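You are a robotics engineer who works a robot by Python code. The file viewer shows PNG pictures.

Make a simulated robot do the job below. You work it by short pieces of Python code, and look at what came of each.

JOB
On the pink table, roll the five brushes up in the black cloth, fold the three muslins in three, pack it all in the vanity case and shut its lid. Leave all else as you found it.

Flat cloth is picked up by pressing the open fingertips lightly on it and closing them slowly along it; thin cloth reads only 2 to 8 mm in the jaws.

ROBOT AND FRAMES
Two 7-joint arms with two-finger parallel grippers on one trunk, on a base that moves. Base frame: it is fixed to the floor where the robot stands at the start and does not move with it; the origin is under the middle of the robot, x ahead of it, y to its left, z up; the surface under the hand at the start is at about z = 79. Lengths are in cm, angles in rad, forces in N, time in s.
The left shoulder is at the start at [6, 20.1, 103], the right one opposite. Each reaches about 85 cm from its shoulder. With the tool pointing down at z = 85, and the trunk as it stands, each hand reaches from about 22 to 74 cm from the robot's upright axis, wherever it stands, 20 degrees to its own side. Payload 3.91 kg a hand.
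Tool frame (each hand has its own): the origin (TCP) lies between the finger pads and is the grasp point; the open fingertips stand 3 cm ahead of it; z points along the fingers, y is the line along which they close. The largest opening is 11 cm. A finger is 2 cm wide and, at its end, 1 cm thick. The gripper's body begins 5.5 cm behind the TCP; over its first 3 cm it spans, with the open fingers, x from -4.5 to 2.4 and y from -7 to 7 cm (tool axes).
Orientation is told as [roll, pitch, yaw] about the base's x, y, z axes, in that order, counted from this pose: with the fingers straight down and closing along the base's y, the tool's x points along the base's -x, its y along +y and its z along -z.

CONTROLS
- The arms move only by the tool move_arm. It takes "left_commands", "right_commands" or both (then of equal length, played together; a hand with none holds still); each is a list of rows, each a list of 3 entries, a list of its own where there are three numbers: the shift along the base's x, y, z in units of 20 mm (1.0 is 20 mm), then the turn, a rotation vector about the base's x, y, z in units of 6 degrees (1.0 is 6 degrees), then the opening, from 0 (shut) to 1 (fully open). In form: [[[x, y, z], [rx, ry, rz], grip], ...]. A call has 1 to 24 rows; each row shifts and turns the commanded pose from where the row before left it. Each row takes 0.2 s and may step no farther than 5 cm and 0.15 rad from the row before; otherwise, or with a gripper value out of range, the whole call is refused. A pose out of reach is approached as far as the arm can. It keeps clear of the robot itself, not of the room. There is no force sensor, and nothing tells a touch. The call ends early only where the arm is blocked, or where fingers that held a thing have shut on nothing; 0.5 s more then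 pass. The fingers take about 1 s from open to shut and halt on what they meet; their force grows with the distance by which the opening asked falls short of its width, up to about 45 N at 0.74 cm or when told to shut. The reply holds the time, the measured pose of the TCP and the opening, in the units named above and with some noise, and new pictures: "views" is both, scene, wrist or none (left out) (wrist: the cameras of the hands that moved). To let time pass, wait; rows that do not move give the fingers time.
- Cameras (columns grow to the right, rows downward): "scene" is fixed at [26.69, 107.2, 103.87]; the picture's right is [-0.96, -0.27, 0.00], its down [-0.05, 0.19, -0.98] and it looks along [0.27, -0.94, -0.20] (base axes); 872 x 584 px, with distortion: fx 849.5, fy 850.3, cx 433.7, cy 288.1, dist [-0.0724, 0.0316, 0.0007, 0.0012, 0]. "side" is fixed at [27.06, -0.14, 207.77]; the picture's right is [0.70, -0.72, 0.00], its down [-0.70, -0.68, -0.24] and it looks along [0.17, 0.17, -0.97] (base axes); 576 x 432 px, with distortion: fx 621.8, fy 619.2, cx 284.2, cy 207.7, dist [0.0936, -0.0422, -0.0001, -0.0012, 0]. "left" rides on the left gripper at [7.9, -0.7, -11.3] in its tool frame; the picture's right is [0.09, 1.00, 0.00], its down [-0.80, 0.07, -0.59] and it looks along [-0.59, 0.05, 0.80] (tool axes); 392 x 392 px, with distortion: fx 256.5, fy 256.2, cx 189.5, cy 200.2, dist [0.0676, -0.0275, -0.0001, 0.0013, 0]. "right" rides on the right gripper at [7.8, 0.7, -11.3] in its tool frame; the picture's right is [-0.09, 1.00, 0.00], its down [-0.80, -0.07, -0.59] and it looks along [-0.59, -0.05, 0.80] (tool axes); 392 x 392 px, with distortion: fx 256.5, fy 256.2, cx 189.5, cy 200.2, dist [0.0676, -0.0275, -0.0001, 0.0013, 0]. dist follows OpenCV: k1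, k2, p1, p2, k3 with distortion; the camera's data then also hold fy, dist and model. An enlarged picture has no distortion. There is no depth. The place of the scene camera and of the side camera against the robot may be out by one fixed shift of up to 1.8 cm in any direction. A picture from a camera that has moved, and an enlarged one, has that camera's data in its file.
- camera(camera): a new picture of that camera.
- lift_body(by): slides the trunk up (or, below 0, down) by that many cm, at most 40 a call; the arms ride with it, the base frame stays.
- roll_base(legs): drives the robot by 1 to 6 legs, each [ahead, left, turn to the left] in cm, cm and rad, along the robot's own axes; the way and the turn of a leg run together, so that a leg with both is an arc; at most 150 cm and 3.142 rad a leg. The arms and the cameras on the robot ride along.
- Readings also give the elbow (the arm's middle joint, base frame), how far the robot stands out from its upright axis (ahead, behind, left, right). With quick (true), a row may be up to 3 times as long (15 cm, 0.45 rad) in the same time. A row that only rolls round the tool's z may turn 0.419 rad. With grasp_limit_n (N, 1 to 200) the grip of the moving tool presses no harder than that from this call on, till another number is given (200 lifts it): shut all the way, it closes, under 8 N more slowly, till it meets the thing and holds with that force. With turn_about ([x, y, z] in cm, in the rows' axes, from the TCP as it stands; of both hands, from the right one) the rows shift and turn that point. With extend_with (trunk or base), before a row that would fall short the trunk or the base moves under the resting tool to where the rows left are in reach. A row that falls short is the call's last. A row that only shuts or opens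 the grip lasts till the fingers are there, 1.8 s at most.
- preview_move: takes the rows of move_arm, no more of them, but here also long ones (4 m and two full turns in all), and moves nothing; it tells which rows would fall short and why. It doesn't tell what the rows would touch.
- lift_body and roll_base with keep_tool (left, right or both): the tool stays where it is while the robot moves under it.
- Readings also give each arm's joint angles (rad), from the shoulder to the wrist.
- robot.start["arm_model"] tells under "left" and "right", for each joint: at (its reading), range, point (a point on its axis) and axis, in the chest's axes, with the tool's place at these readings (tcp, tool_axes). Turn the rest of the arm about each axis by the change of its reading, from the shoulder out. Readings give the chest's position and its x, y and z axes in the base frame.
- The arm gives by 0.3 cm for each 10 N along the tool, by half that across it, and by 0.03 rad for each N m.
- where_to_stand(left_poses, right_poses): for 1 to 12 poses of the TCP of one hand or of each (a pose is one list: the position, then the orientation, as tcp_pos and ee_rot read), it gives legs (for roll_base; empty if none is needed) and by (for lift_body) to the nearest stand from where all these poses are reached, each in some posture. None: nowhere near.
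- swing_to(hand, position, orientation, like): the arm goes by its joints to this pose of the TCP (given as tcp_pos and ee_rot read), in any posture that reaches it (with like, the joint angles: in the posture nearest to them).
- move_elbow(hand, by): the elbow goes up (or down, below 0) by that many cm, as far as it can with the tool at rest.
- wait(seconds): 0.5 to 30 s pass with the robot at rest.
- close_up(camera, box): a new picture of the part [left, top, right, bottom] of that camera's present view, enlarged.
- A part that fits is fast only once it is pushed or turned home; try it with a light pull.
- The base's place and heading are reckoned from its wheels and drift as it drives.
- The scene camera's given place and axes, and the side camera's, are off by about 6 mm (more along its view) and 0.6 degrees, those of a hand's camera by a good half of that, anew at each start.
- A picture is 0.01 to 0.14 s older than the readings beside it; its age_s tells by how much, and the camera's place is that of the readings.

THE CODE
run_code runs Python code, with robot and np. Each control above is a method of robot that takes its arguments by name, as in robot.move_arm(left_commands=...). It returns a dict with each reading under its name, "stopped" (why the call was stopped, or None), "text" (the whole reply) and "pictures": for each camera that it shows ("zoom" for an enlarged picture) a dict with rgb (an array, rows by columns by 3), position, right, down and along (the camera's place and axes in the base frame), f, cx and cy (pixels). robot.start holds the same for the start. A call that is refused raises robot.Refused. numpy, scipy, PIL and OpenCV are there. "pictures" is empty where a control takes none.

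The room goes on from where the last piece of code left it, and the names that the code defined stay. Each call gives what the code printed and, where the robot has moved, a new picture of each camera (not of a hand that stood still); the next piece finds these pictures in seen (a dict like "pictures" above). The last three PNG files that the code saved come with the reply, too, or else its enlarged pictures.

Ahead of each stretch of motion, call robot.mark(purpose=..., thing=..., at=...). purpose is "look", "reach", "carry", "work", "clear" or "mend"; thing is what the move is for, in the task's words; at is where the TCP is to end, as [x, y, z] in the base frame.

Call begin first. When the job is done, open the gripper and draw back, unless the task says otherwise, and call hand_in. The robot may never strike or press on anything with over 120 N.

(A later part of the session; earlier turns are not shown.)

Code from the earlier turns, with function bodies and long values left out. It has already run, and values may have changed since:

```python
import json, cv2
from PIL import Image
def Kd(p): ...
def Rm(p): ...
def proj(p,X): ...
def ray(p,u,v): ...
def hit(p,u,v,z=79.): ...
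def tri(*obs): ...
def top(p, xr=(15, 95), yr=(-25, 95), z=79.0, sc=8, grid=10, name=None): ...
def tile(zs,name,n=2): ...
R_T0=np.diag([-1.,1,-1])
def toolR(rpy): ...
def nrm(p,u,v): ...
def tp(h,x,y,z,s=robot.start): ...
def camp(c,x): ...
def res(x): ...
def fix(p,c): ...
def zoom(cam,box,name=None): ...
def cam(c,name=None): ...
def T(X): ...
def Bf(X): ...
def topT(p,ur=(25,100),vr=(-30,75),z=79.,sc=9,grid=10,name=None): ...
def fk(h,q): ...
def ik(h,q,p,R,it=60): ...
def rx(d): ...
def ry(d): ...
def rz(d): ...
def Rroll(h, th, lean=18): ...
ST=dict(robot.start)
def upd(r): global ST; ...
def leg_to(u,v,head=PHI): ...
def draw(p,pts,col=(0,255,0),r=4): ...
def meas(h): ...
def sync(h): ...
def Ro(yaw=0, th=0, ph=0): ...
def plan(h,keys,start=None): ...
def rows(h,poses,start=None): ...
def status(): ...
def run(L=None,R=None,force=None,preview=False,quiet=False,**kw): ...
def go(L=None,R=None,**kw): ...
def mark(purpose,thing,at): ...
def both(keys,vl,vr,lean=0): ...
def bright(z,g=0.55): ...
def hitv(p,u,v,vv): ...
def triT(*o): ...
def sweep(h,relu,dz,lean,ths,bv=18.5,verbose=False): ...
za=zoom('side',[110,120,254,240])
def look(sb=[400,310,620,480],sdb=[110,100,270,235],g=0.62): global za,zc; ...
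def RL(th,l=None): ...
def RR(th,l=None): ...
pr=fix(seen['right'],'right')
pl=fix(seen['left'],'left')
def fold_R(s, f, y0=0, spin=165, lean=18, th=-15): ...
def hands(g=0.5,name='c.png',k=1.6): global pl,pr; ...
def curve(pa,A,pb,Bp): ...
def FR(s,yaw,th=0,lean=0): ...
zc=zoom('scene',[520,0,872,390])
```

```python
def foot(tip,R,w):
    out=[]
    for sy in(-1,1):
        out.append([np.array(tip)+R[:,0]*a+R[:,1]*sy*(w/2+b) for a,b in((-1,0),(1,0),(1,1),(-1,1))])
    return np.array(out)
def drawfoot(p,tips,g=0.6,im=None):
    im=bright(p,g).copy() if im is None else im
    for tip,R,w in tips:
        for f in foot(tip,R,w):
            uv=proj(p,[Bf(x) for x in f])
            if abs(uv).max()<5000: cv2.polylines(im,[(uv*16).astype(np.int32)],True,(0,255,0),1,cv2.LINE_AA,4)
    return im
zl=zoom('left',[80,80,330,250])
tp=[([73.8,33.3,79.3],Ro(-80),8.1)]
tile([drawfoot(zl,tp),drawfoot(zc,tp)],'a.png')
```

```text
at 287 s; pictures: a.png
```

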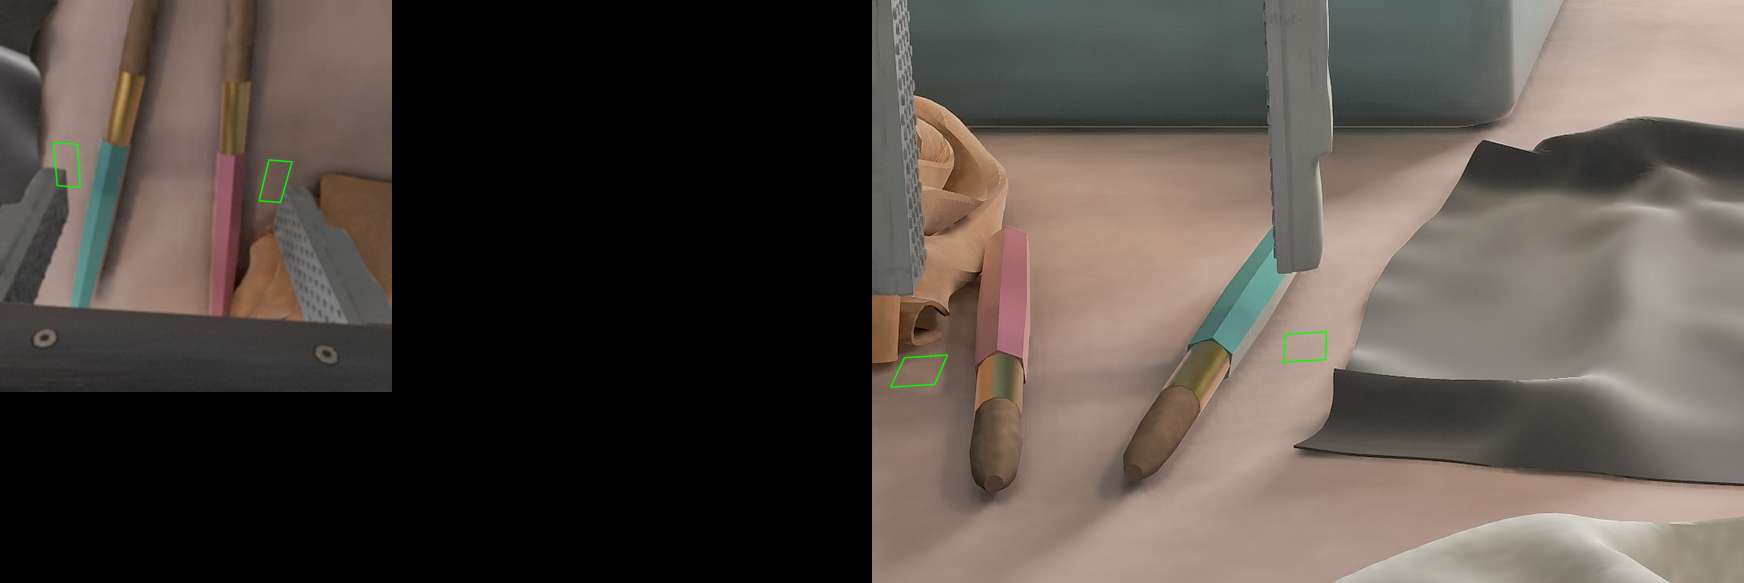

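```python
go([(3,[73.9,32.7,79.32],None,8.0)],force=200,quiet=True)
go([(8,[73.7,32.65,79.32],None,3.0)],force=200,quiet=True)
go([(1,None,None,0)],force=10)
zc=zoom('scene',[120,330,300,480]); Image.fromarray(bright(zc,0.7)).save('b.png')
```

```text
left tip [73.58 32.82 79.31] err [-0.12  0.17 -0.01] rot err 0.2 w 2.5 q [-0.07  1.12  0.01  1.01 -0.41  1.07 -1.1 ] elb [ 47.  41. 118.]
right tip [44.94 12.01 84.99] err [-0.06  0.01 -0.01] rot err 0.1 w 4.87 q [-0.43  0.59  0.08  2.12 -0.57  0.69 -1.63] elb [ 33.  -5. 132.]
at 297 s; pictures: scene, left, side, b.png
```

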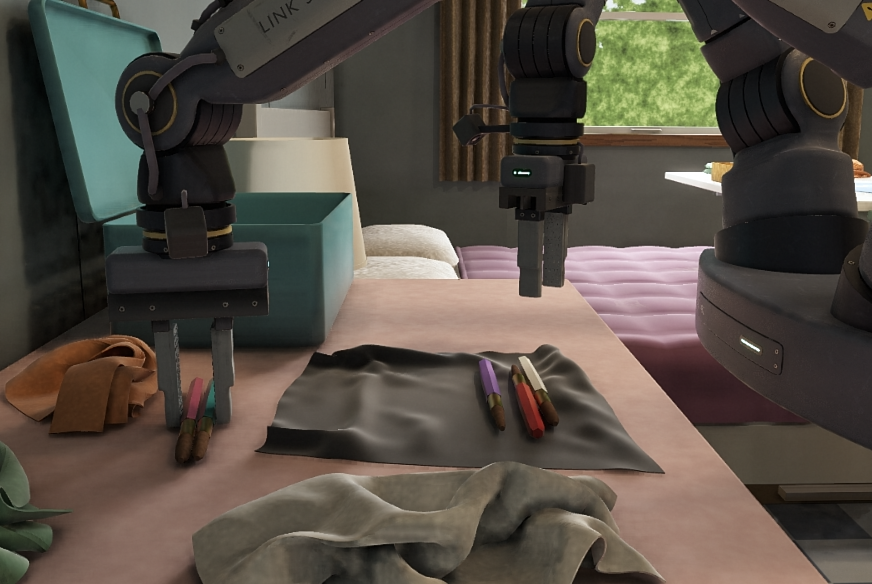

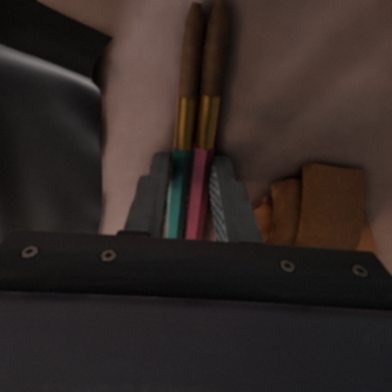

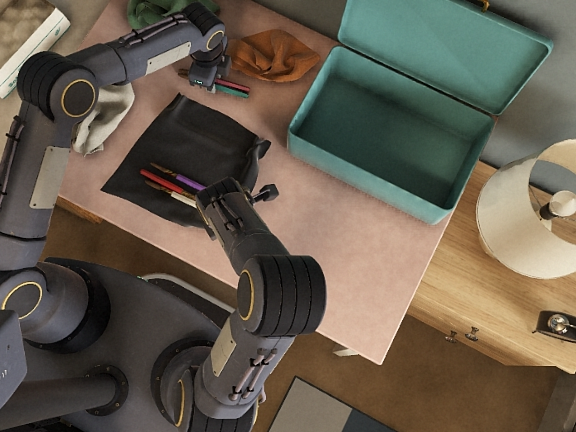

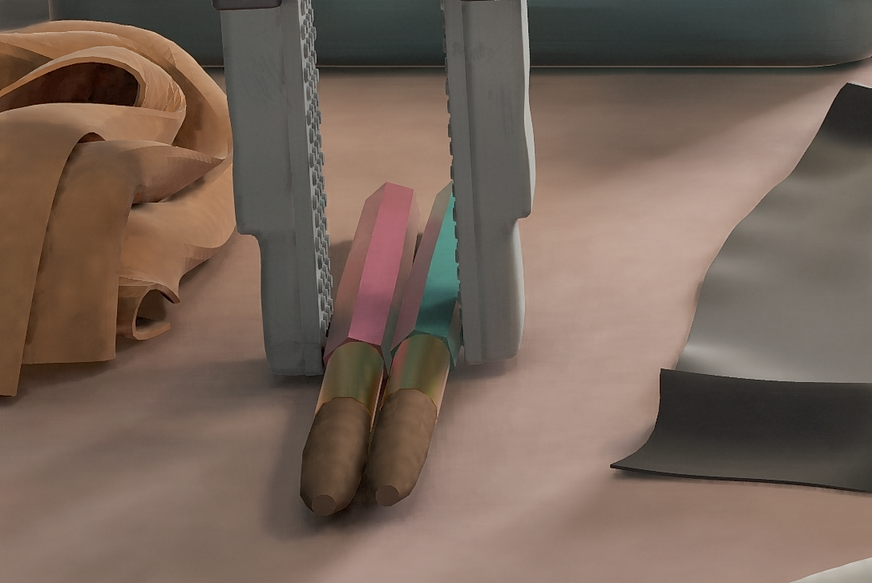

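```python
mark('carry','teal and pink brushes',[48.8,27.2,80.7])
go([(3,[73.2,32.4,82.0],Ro(-81),None),(8,[57.0,27.6,82.2],Ro(-87),None),(3,[54.8,27.2,79.85],Ro(-87),None),(4,[52.9,27.1,79.75],None,None),(3,[52.6,27.1,81.5],None,None),(4,[48.85,27.0,81.5],None,None)])
look(sb=[440,330,600,460],sdb=[110,60,290,235]); hands()
```

```text
left tip [48.75 27.16 81.48] err [-0.1   0.16 -0.02] rot err 0.4 w 2.5 q [-0.39  0.67 -0.08  2.06 -0.52  0.58 -0.73] elb [ 36.  40. 131.]
right tip [44.94 11.99 84.99] err [-0.06 -0.01 -0.01] rot err 0.1 w 4.87 q [-0.43  0.59  0.08  2.12 -0.57  0.69 -1.64] elb [ 34.  -5. 132.]
at 305 s; pictures: scene, left, side, a.png, b.png, c.png
```

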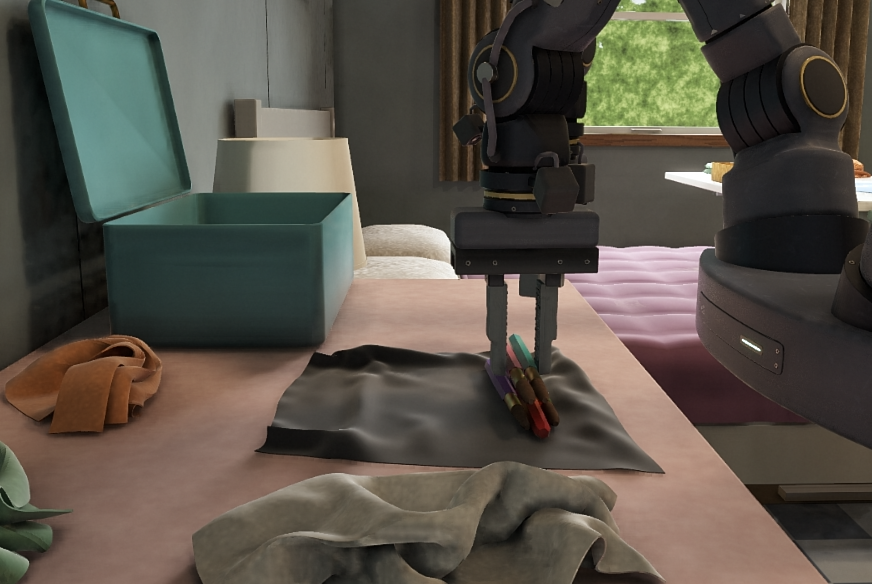

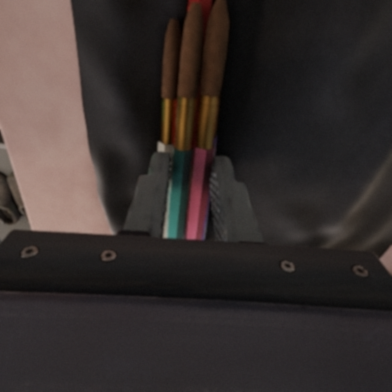

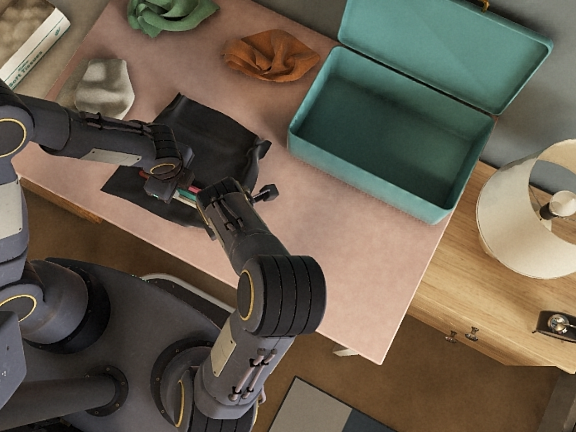

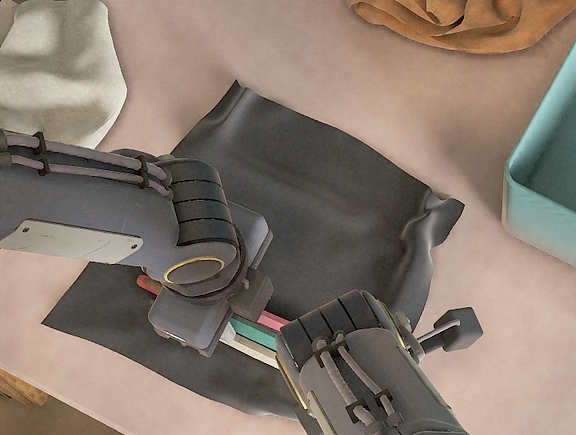

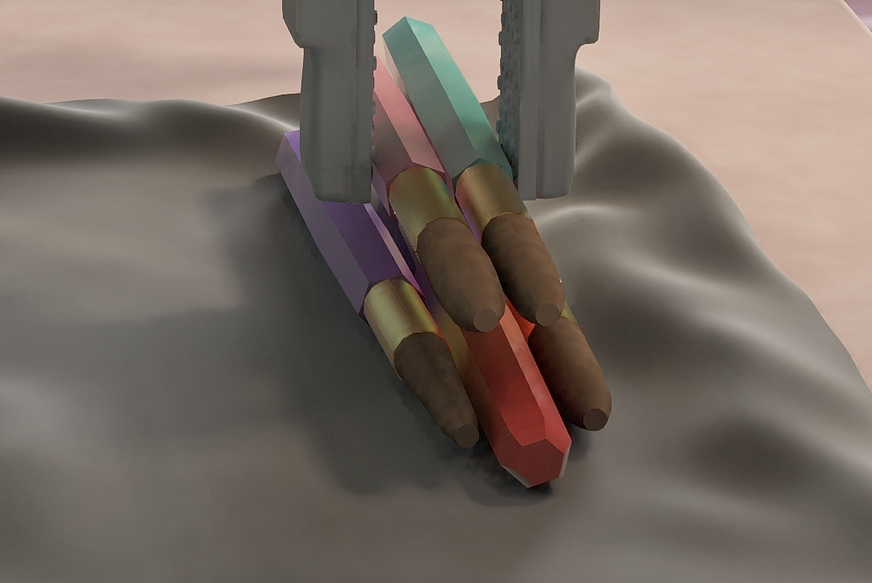

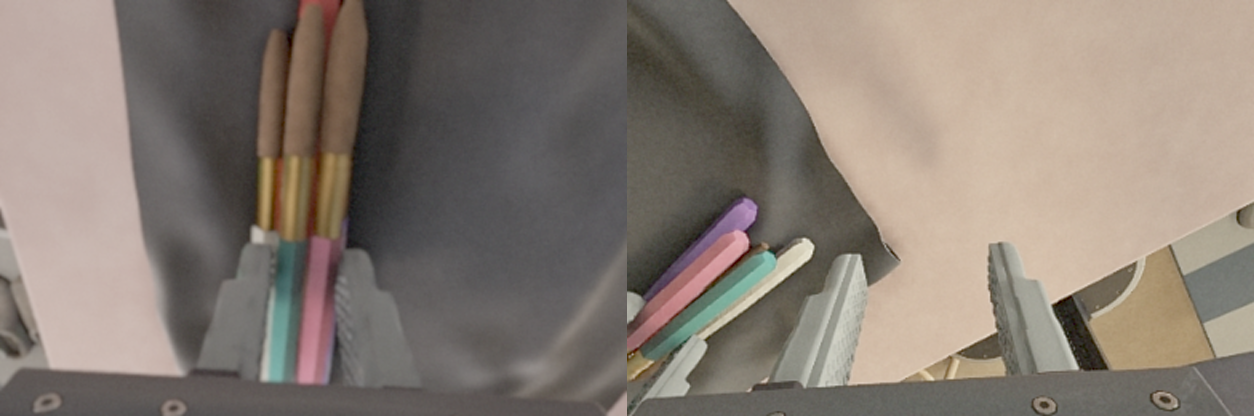

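```python
f=lambda x,y:((x-627)/1.6,y/1.6)
print('purple end',T(hit(pr,*f(748,207),79.9)),'cream end',T(hit(pr,*f(805,246),79.9)),'red tip',T(hit(pr,*f(765,247),79.9)))
print('pink end',T(hit(pr,*f(740,240),81.8)),'teal end',T(hit(pr,*f(768,260),81.8)))
for n,p,z in[('purple tip',(466,436),79.85),('red end',(541,463),79.85),('cream tip',(595,420),79.85),('pink tip',(485,320),81.8),('teal tip',(547,313),81.8),('purple end',(288,148),79.85)]: print(n,T(hit(zc,*p,z)))
```

```text
purple end [50.46 18.93 79.9 ] cream end [47.45 18.19 79.9 ] red tip [48.57 19.91 79.9 ]
pink end [49.74 19.34 81.8 ] teal end [48.32 19.09 81.8 ]
purple tip [49.25 35.95 79.85]
red end [48.21 37.14 79.85]
cream tip [47.07 35.24 79.85]
pink tip [48.99 35.93 81.8 ]
teal tip [47.95 35.59 81.8 ]
purple end [50.94 19.7  79.85]
at 305 s; pictures: none, as the robot has not moved
```

```python
go([(3,[48.75,27.0,80.6],None,None),(1,None,None,3.2)],force=200,quiet=True)
mark('clear','brushes',[48.3,28,84])
go([(3,[48.6,27.4,83.6],None,3.6)])
look(sb=[440,330,600,460],sdb=[110,60,290,235]); hands()
```

```text
left tip [48.45 27.59 83.61] err [-0.15  0.19  0.01] rot err 0.2 w 3.54 q [-0.38  0.61 -0.06  2.06 -0.5   0.65 -0.75] elb [ 35.  41. 132.]
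right tip [44.94 12.   84.99] err [-0.06  0.   -0.01] rot err 0.1 w 4.87 q [-0.43  0.59  0.08  2.12 -0.57  0.69 -1.64] elb [ 34.  -5. 132.]
at 310 s; pictures: scene, left, side, a.png, b.png, c.png
```

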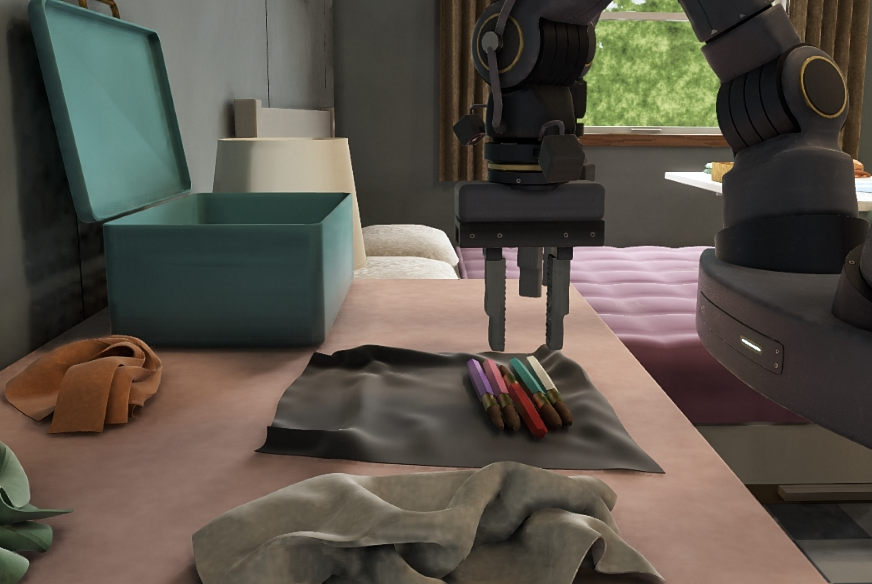

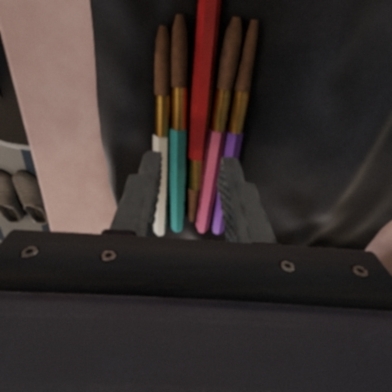

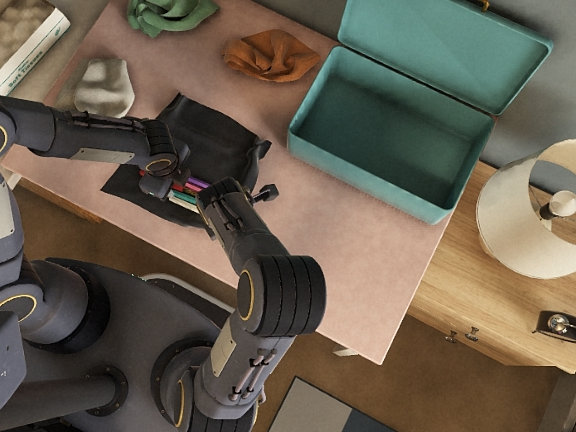

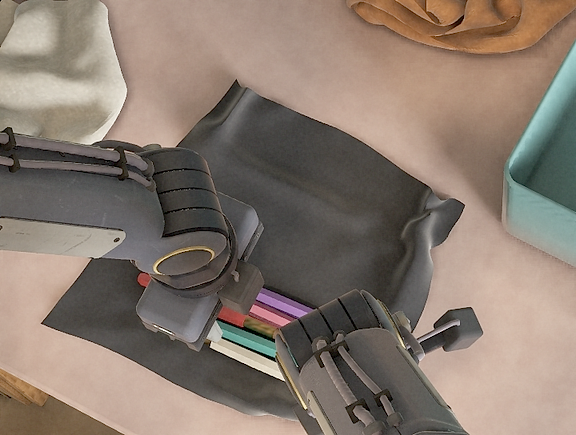

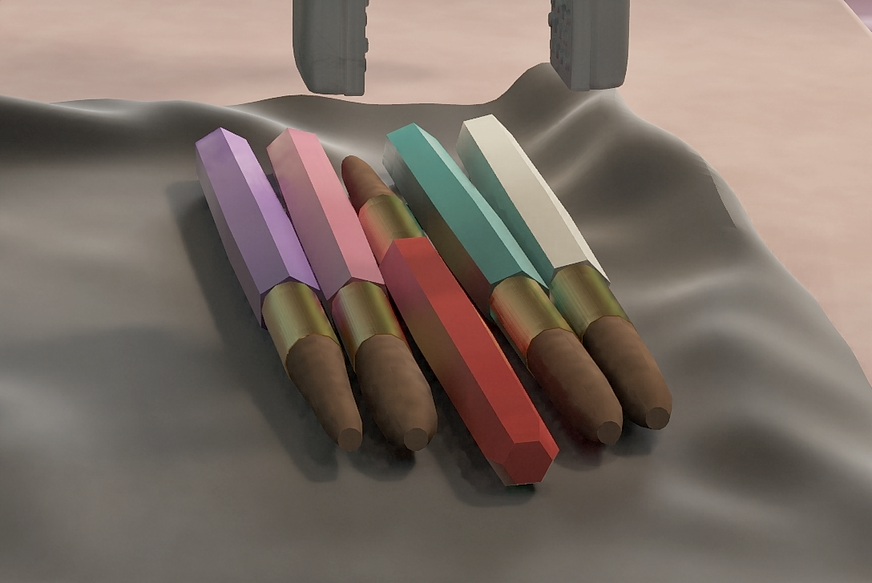

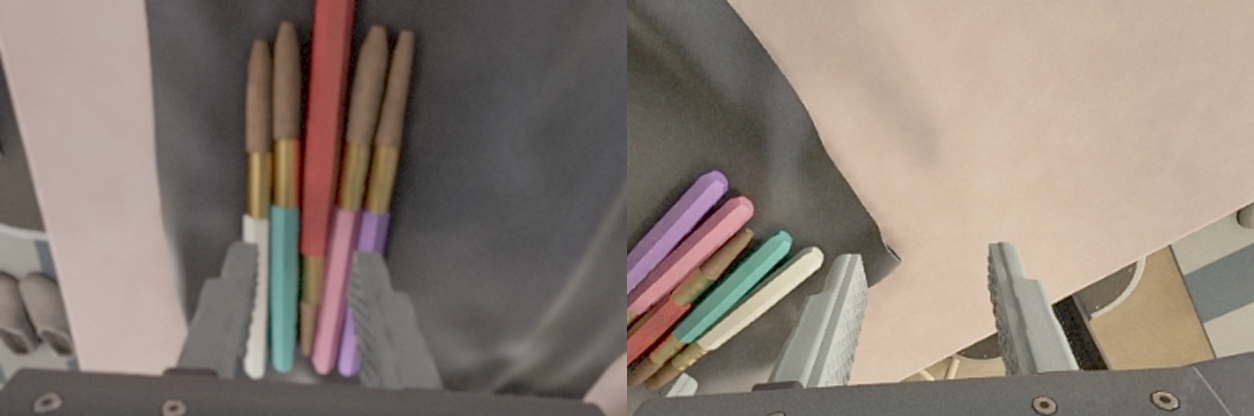

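```python
zr=zoom('right',[60,60,240,240]); Image.fromarray(cv2.resize(bright(zr,0.5),None,fx=2,fy=2,interpolation=cv2.INTER_CUBIC)).save('c.png')
zc=zoom('scene',[500,330,680,490]); Image.fromarray(bright(zc,0.65)).save('b.png')
sd=zoom('side',[90,80,280,240])
im=topT(sd,(36,72),(8,48),79.3,20,2); Image.fromarray(bright({'rgb':im},0.7)).save('a.png')
print(robot.start['arm_model']['left'])
```

```text
{'at': [0.28117, 0.41312, -0.09425, 1.53554, -0.34226, 1.08769, -0.22166], 'range': [[-2.25147, 2.25147], [-1.46608, 2.05949], [-2.56563, 2.56563], [0.03491, 2.6529], [-2.86234, 2.86234], [-2.00713, 2.00713], [-3.00197, 3.00197]], 'point': [[6.69, 13.66, -15.54], [6.81, 19.01, -0.36], [10.79, 23.16, 7.99], [20.07, 32.85, 27.48], [28.65, 34.9, 22.8], [46.88, 39.26, 12.86], [46.81, 39.43, 5.86]], 'axis': [[0.0075, 0.3325, 0.9431], [-0.28, 0.9061, -0.3172], [-0.3922, -0.4096, -0.8237], [-0.3613, 0.892, -0.2716], [-0.8593, -0.2054, 0.4685], [-0.2188, 0.9754, 0.0263], [0.0102, -0.0246, 0.9997]], 'slides': [False, False, False, False, False, False, False], 'tcp': [46.67, 39.77, -7.63], 'tool_axes': [[-1.0, 0.0008, 0.0102], [0.0011, 0.9997, 0.0246], [-0.0102, 0.0246, -0.9997]]}
at 310 s; pictures: c.png, b.png, a.png
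```

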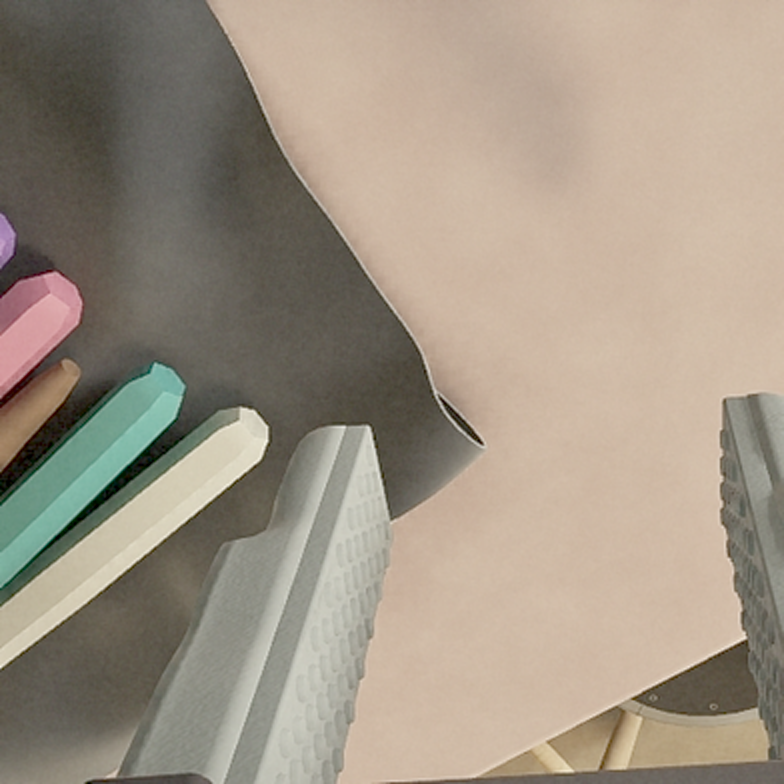

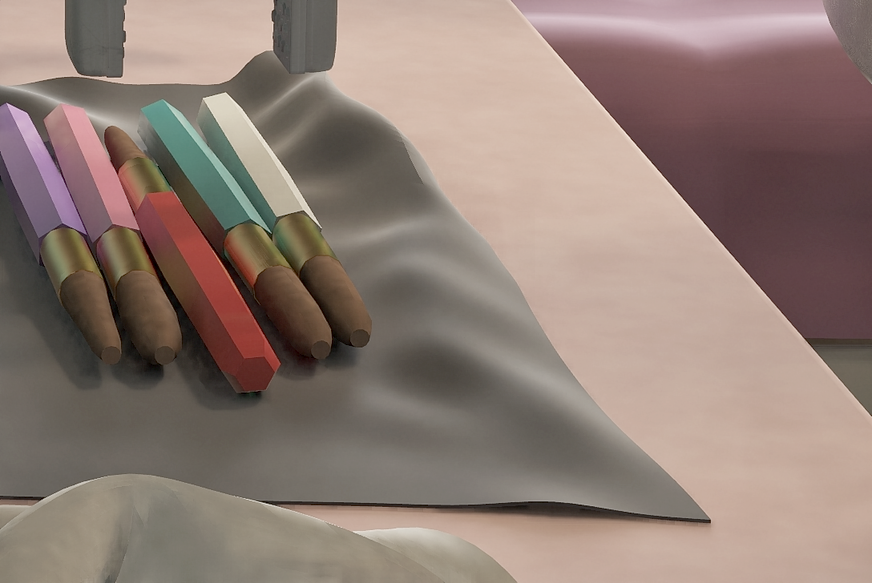

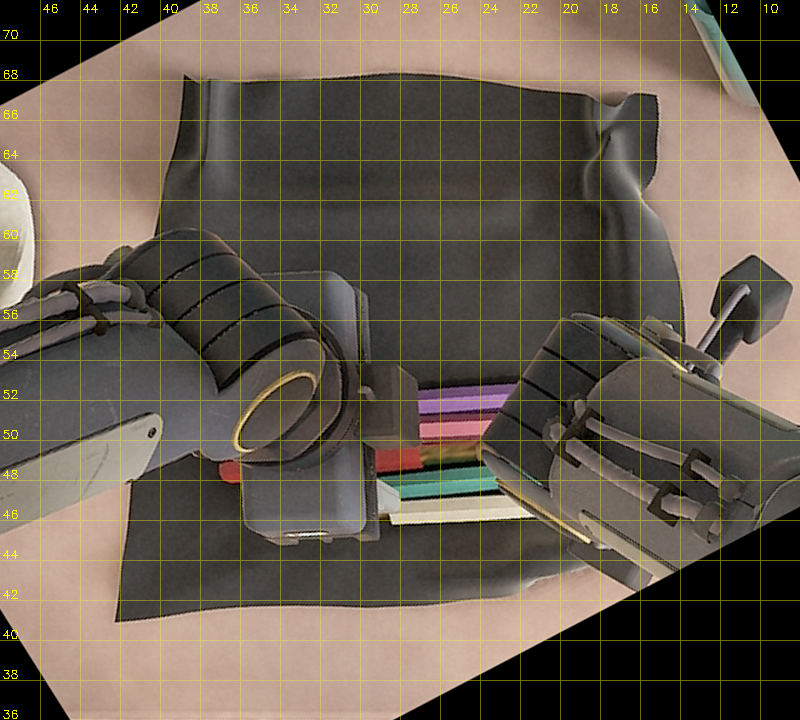

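```python
for p,z in[((484,446),79.6),((484,446),80),((438,392),80),((438,392),80.4),((392,520),79.5),((420,345),79.3),((275,140),79.3),((208,0),79.3)]: print(p,z,T(hit(zr,p[0]/2,p[1]/2,z)))
for v in (14,15,16): print(hitv(zc,268,52,v), hitv(zc,325,78,v+3))
for p in[(710,521),(560,503),(620,425),(545,330),(490,245),(430,178)]: print(p,T(hit(zc,*p,79.2)))
print(T(hit(pr,*f(820,252),79.9)),T(hit(pr,*f(720,178),79.9)))
for p in [(260,45),(405,35),(253,372),(348,372),(320,250)]: print(T(hit(pl,p[0]/1.6,p[1]/1.6,79.9)))
```

```text
(484, 446) 79.6 [43.77 14.75 79.6 ]
(484, 446) 80 [43.93 14.6  80.  ]
(438, 392) 80 [45.32 14.61 80.  ]
(438, 392) 80.4 [45.45 14.46 80.4 ]
(392, 520) 79.5 [43.47 17.38 79.5 ]
(420, 345) 79.3 [46.04 14.54 79.3 ]
(275, 140) 79.3 [50.29 14.21 79.3 ]
(208, 0) 79.3 [52.44 13.6  79.3 ]
[44.95 14.   80.03] [43.89 17.   80.15]
[45.1  15.   80.31] [44.06 18.   80.44]
[45.25 16.   80.58] [44.22 19.   80.72]
(710, 521) [41.02 42.66 79.2 ]
(560, 503) [43.52 41.85 79.2 ]
(620, 425) [41.51 38.18 79.2 ]
(545, 330) [41.77 32.99 79.2 ]
(490, 245) [41.78 27.54 79.2 ]
(430, 178) [42.19 22.54 79.2 ]
[46.77 17.79 79.9 ] [52.1  18.87 79.9 ]
[45.91 34.29 79.9 ]
[50.9  35.22 79.9 ]
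[46.62 18.35 79.9 ]
[52.18 19.1  79.9 ]
[49.28 26.73 79.9 ]
at 310 s; pictures: none, as the robot has not moved
```

```python
print(robot.start['arm_model']['right']['axis'][6],robot.start['arm_model']['right']['at'])
L=[(6,[45.5,34,84.5],Ro(-132),4.6),(6,[42.7,38.3,81.6],Ro(-174),5)]
R=[(6,[44.6,15,84.3],Ro(170),5),(6,[44.25,18.5,81.6],Ro(186),5)]
r=go(L,R,preview=True)
```

```text
[-0.0145, 0.0206, -0.9997] [-0.76829, 0.88017, -0.35465, 1.44059, -0.02443, 1.02992, 0.52971]
left rows 12 max step 1.44 0.131
right rows 12 max step 0.90 0.058
every row is in reach
at 310 s; pictures: scene, side
```

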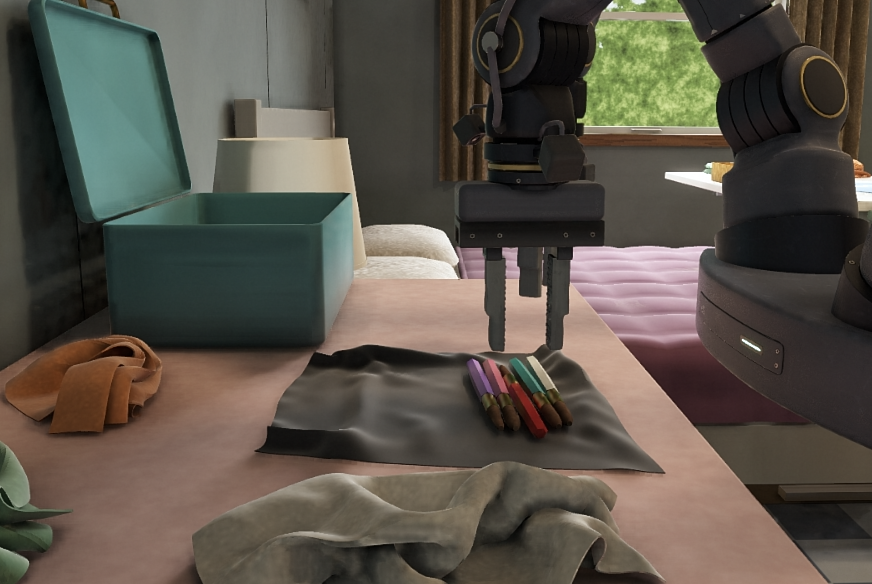

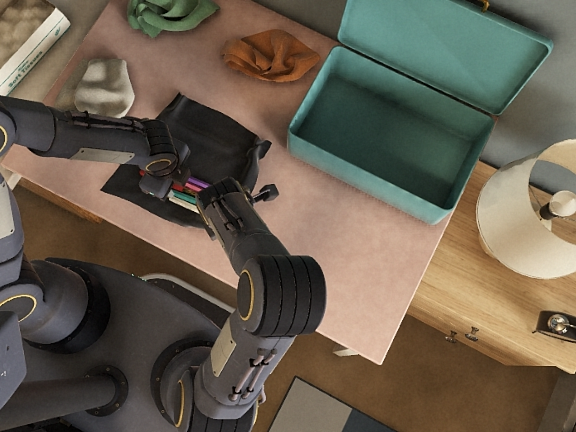

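```python
mark('reach','near corners of the black cloth',[42.7,38.3,79.0])
go(L,R,force=200)
hands()
tl=[([42.6,38.4,79.2],Ro(-174),5)]; tr=[([44.2,18.5,79.2],Ro(186),5)]
zl=zoom('left',[70,50,320,300]); zr=zoom('right',[70,50,320,300])
tile([cv2.resize(drawfoot(zl,tl,0.5),None,fx=1.7,fy=1.7),cv2.resize(drawfoot(zr,tr,0.5),None,fx=1.7,fy=1.7)],'c.png')
```

```text
left tip [42.61 38.5  81.56] err [-0.09  0.2  -0.04] rot err 0.2 w 5.04 q [ 0.13  0.44  0.16  2.33 -0.86  0.56 -2.23] elb [ 31.  50. 131.]
right tip [44.12 18.53 81.59] err [-0.13  0.03 -0.01] rot err 0.2 w 4.87 q [-0.45  0.8   0.22  2.03 -0.73  0.69 -1.98] elb [ 38.  -0. 129.]
at 313 s; pictures: scene, right, left, side, c.png
```

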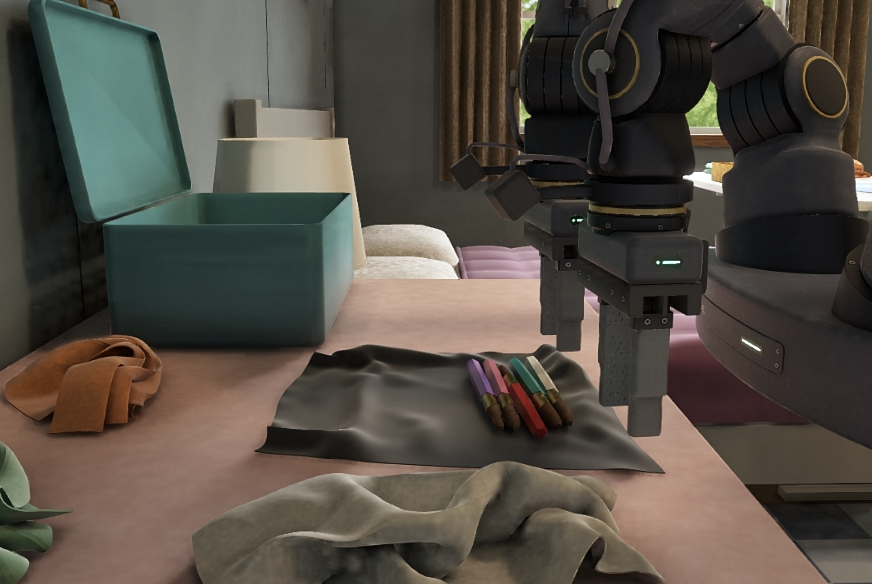

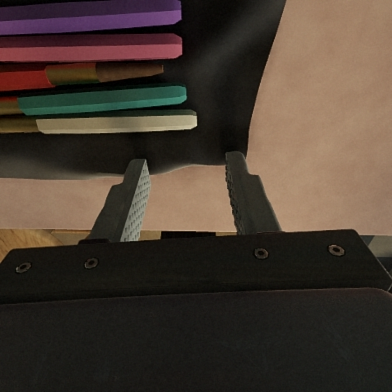

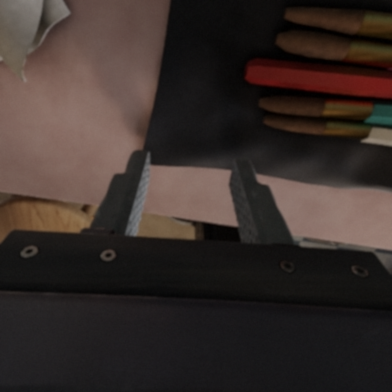

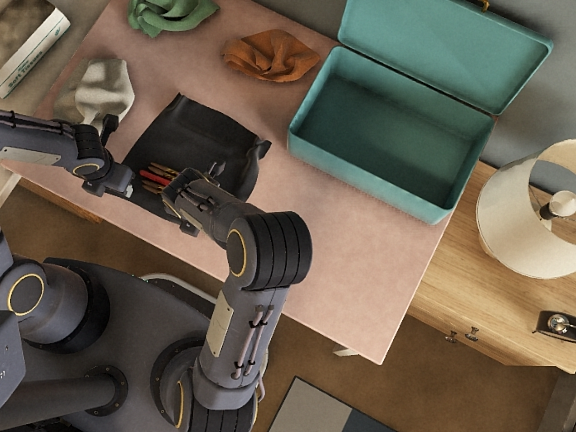

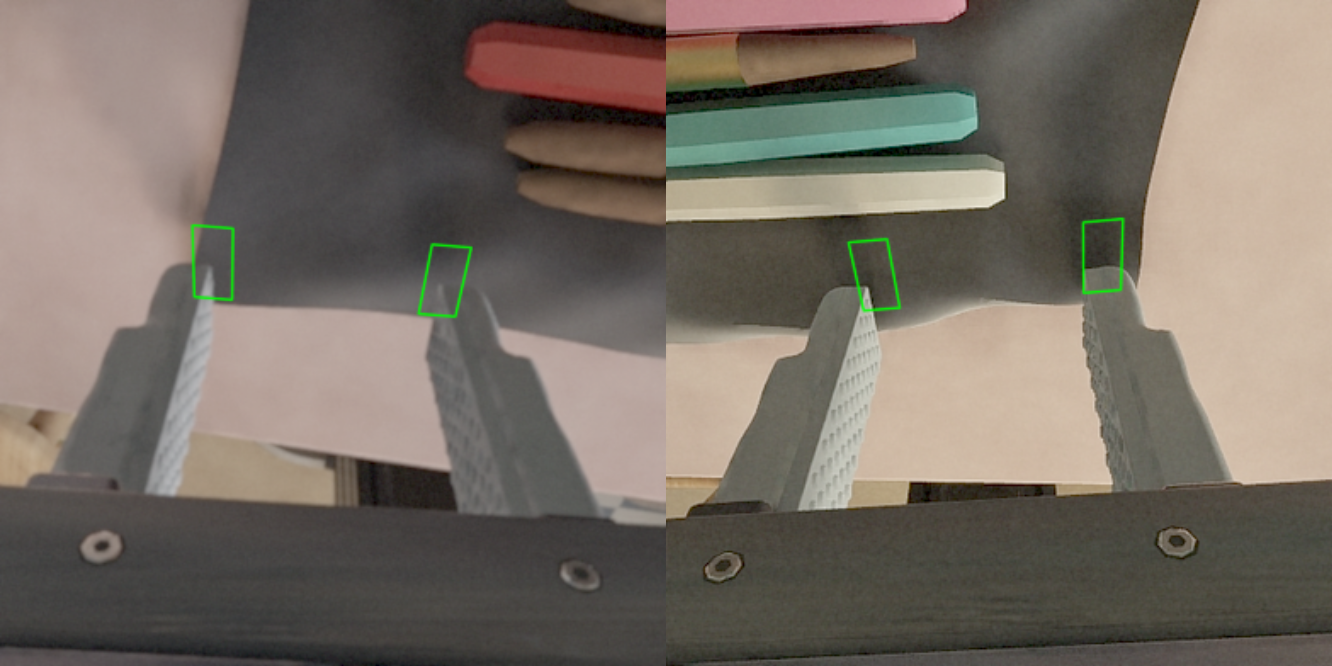

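```python
go([(4,[42.7,38.05,79.0],None,5)],[(4,[44.2,18.35,79.03],None,5)],force=200)
go([(10,[42.8,37.0,79.0],None,0.5),(1,None,None,0)],[(10,[44.1,19.4,79.03],None,0.5),(1,None,None,0)],force=200)
look(sb=[440,320,680,490],sdb=[90,100,270,235]); hands()
```

```text
left tip [42.51 38.28 79.16] err [-0.19  0.23  0.16] rot err 0.1 w 5.03 q [ 0.1   0.52  0.09  2.33 -0.98  0.48 -2.12] elb [ 34.  50. 130.]
right tip [44.06 18.3  79.16] err [-0.14 -0.05  0.13] rot err 0.3 w 4.87 q [-0.46  0.86  0.17  2.03 -0.78  0.62 -1.94] elb [ 39.   1. 128.]
left tip [42.66 37.22 79.17] err [-0.14  0.22  0.17] rot err 0.2 w 0.18 q [ 0.06  0.54  0.09  2.33 -0.99  0.48 -2.08] elb [ 34.  49. 130.]
right tip [44.02 19.36 79.18] err [-0.08 -0.04  0.15] rot err 0.2 w 0.82 q [-0.48  0.87  0.18  2.01 -0.77  0.63 -1.93] elb [ 39.   2. 128.]
at 318 s; pictures: scene, right, left, side, a.png, b.png, c.png
```

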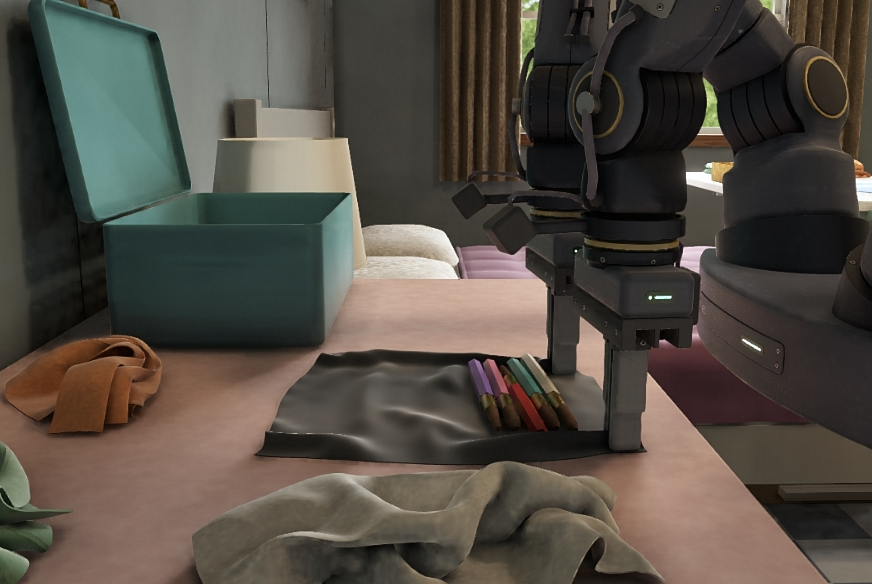

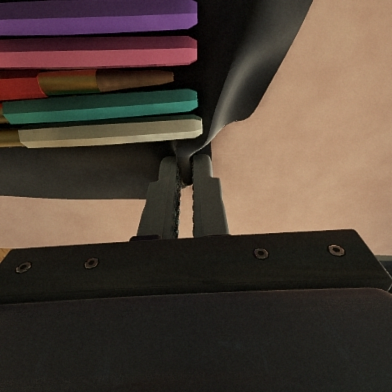

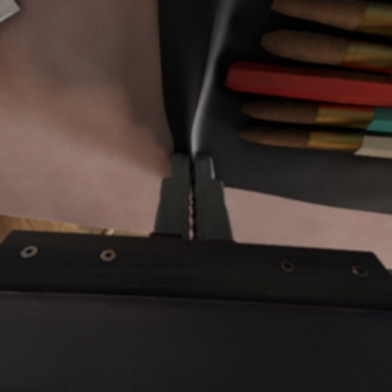

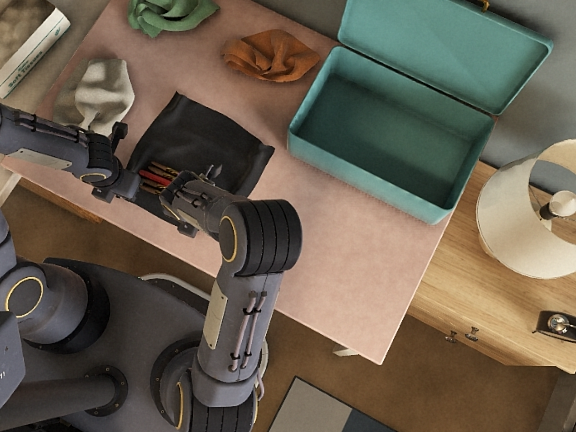

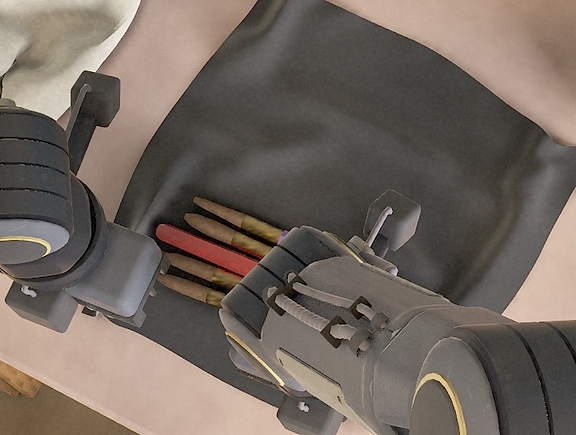

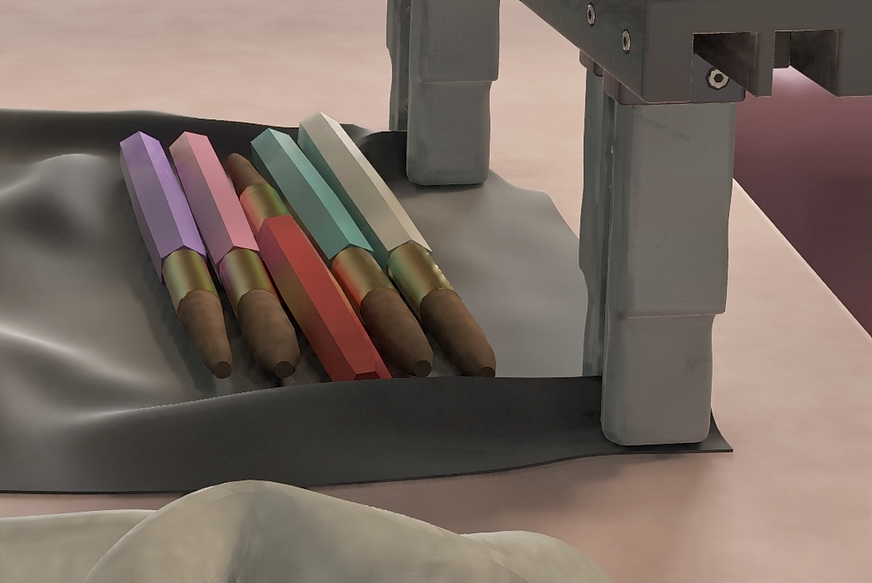

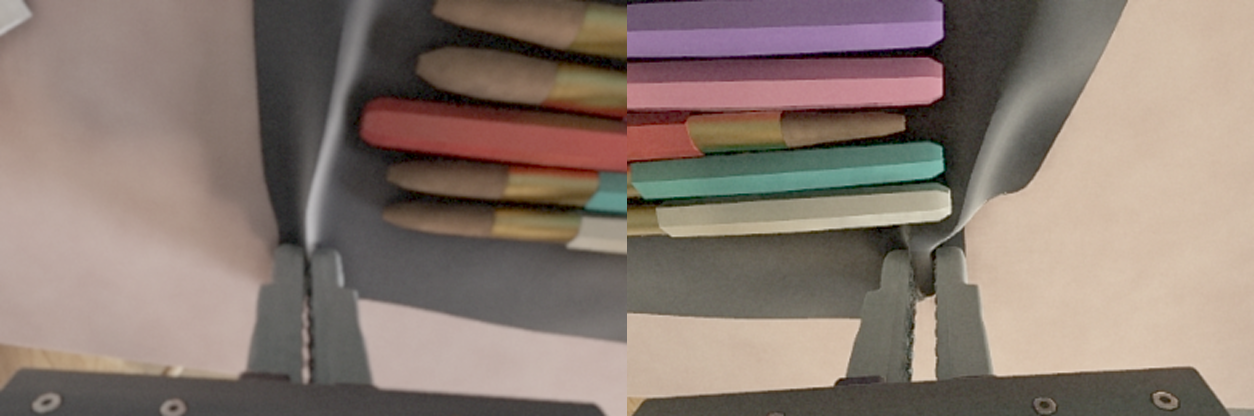

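```python
mark('work','black cloth: fold near edge over the brushes',[54,36,81])
def Q(s,yaw,th=0,lean=0): return ry(th)@rx(-s*lean)@rz(-s*yaw)@R_T0
L=[(5,[43.6,36.7,80.8],Q(1,138,0,4),None),(7,[46.3,36.4,82.3],Q(1,86,-3,10),None)]
R=[(5,[44.6,19.7,80.8],Q(-1,147,0,4),None),(7,[47.0,20.0,82.3],Q(-1,92,-3,10),None)]
go(L,R)
look(sb=[440,320,680,490],sdb=[90,100,270,235]); hands()
```

```text
left tip [46.24 36.55 82.29] err [-0.06  0.15 -0.01] rot err 0.2 w 0.19 q [ 0.04  0.43 -0.02  2.25 -0.4   0.43 -1.2 ] elb [ 31.  49. 132.]
right tip [46.9  20.01 82.25] err [-0.1   0.01 -0.05] rot err 0.4 w 0.7 q [-0.64  0.75 -0.11  2.04 -0.25  0.41 -0.84] elb [ 35.   2. 131.]
at 321 s; pictures: scene, right, left, side, a.png, b.png, c.png
```

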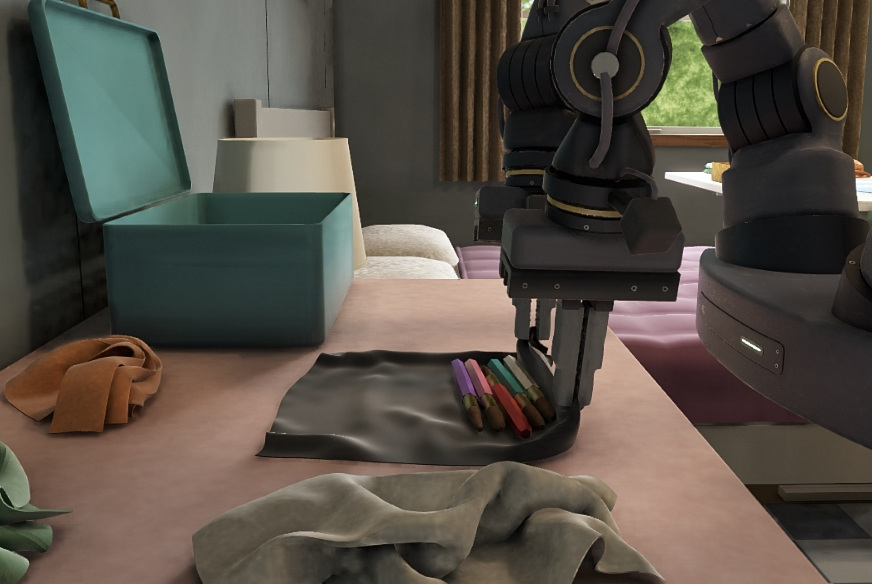

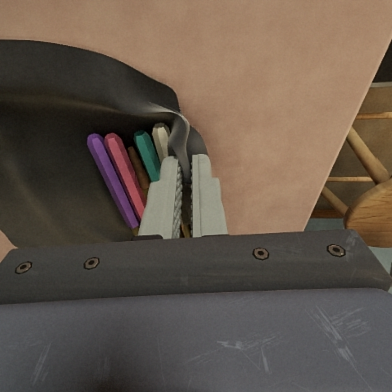

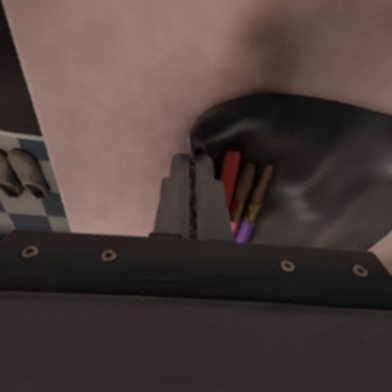

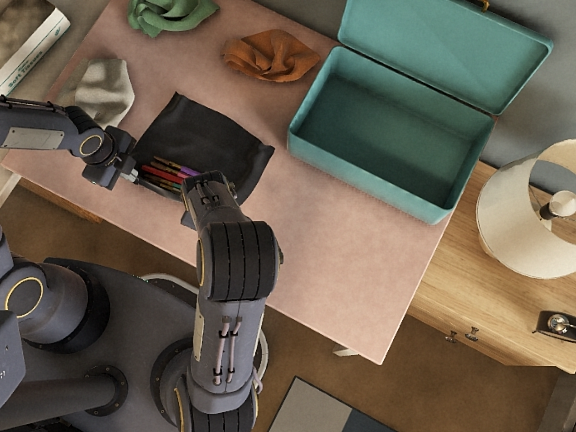

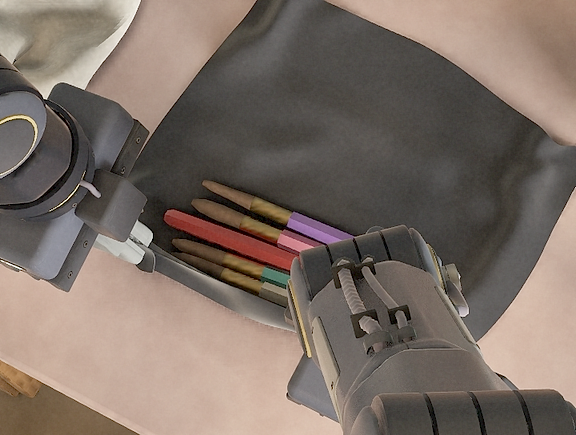

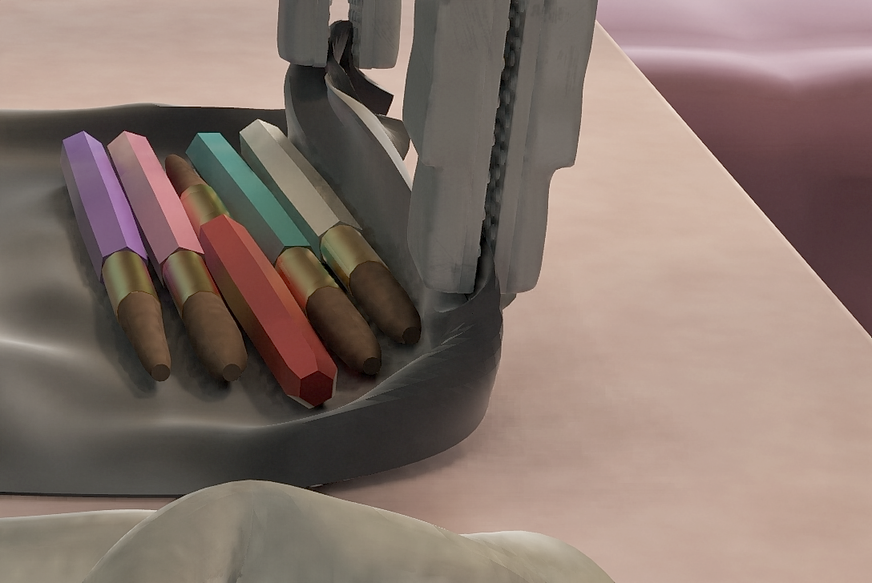

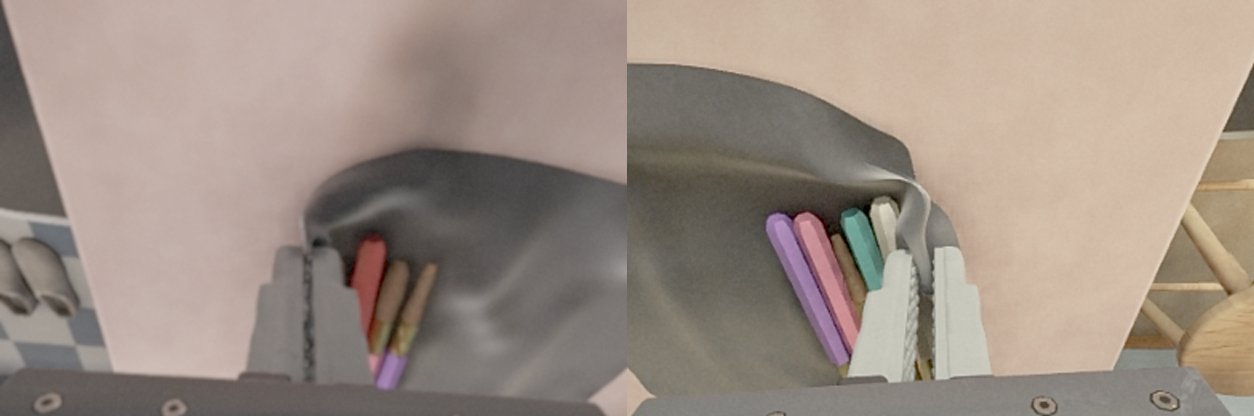

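```python
L=[(6,[49.6,36.5,82.5],Q(1,43,-7,13),None),(6,[52.6,36.5,82.2],Q(1,2,-10,15),None)]
R=[(6,[50.2,19.9,82.5],Q(-1,47,-7,13),None),(6,[53.2,19.9,82.2],Q(-1,3,-10,15),None)]
go(L,R)
look(sb=[400,320,640,490],sdb=[90,100,270,235]); hands()
```

```text
left tip [52.52 36.68 82.11] err [-0.08  0.18 -0.09] rot err 0.3 w 0.19 q [-0.07  0.51 -0.24  2.11  0.16  0.35 -0.35] elb [ 33.  47. 131.]
right tip [53.11 19.84 82.11] err [-0.09 -0.06 -0.09] rot err 0.4 w 0.35 q [-0.72  0.81 -0.35  1.96  0.34  0.31  0.07] elb [ 35.   5. 130.]
at 326 s; pictures: scene, right, left, side, a.png, b.png, c.png
```

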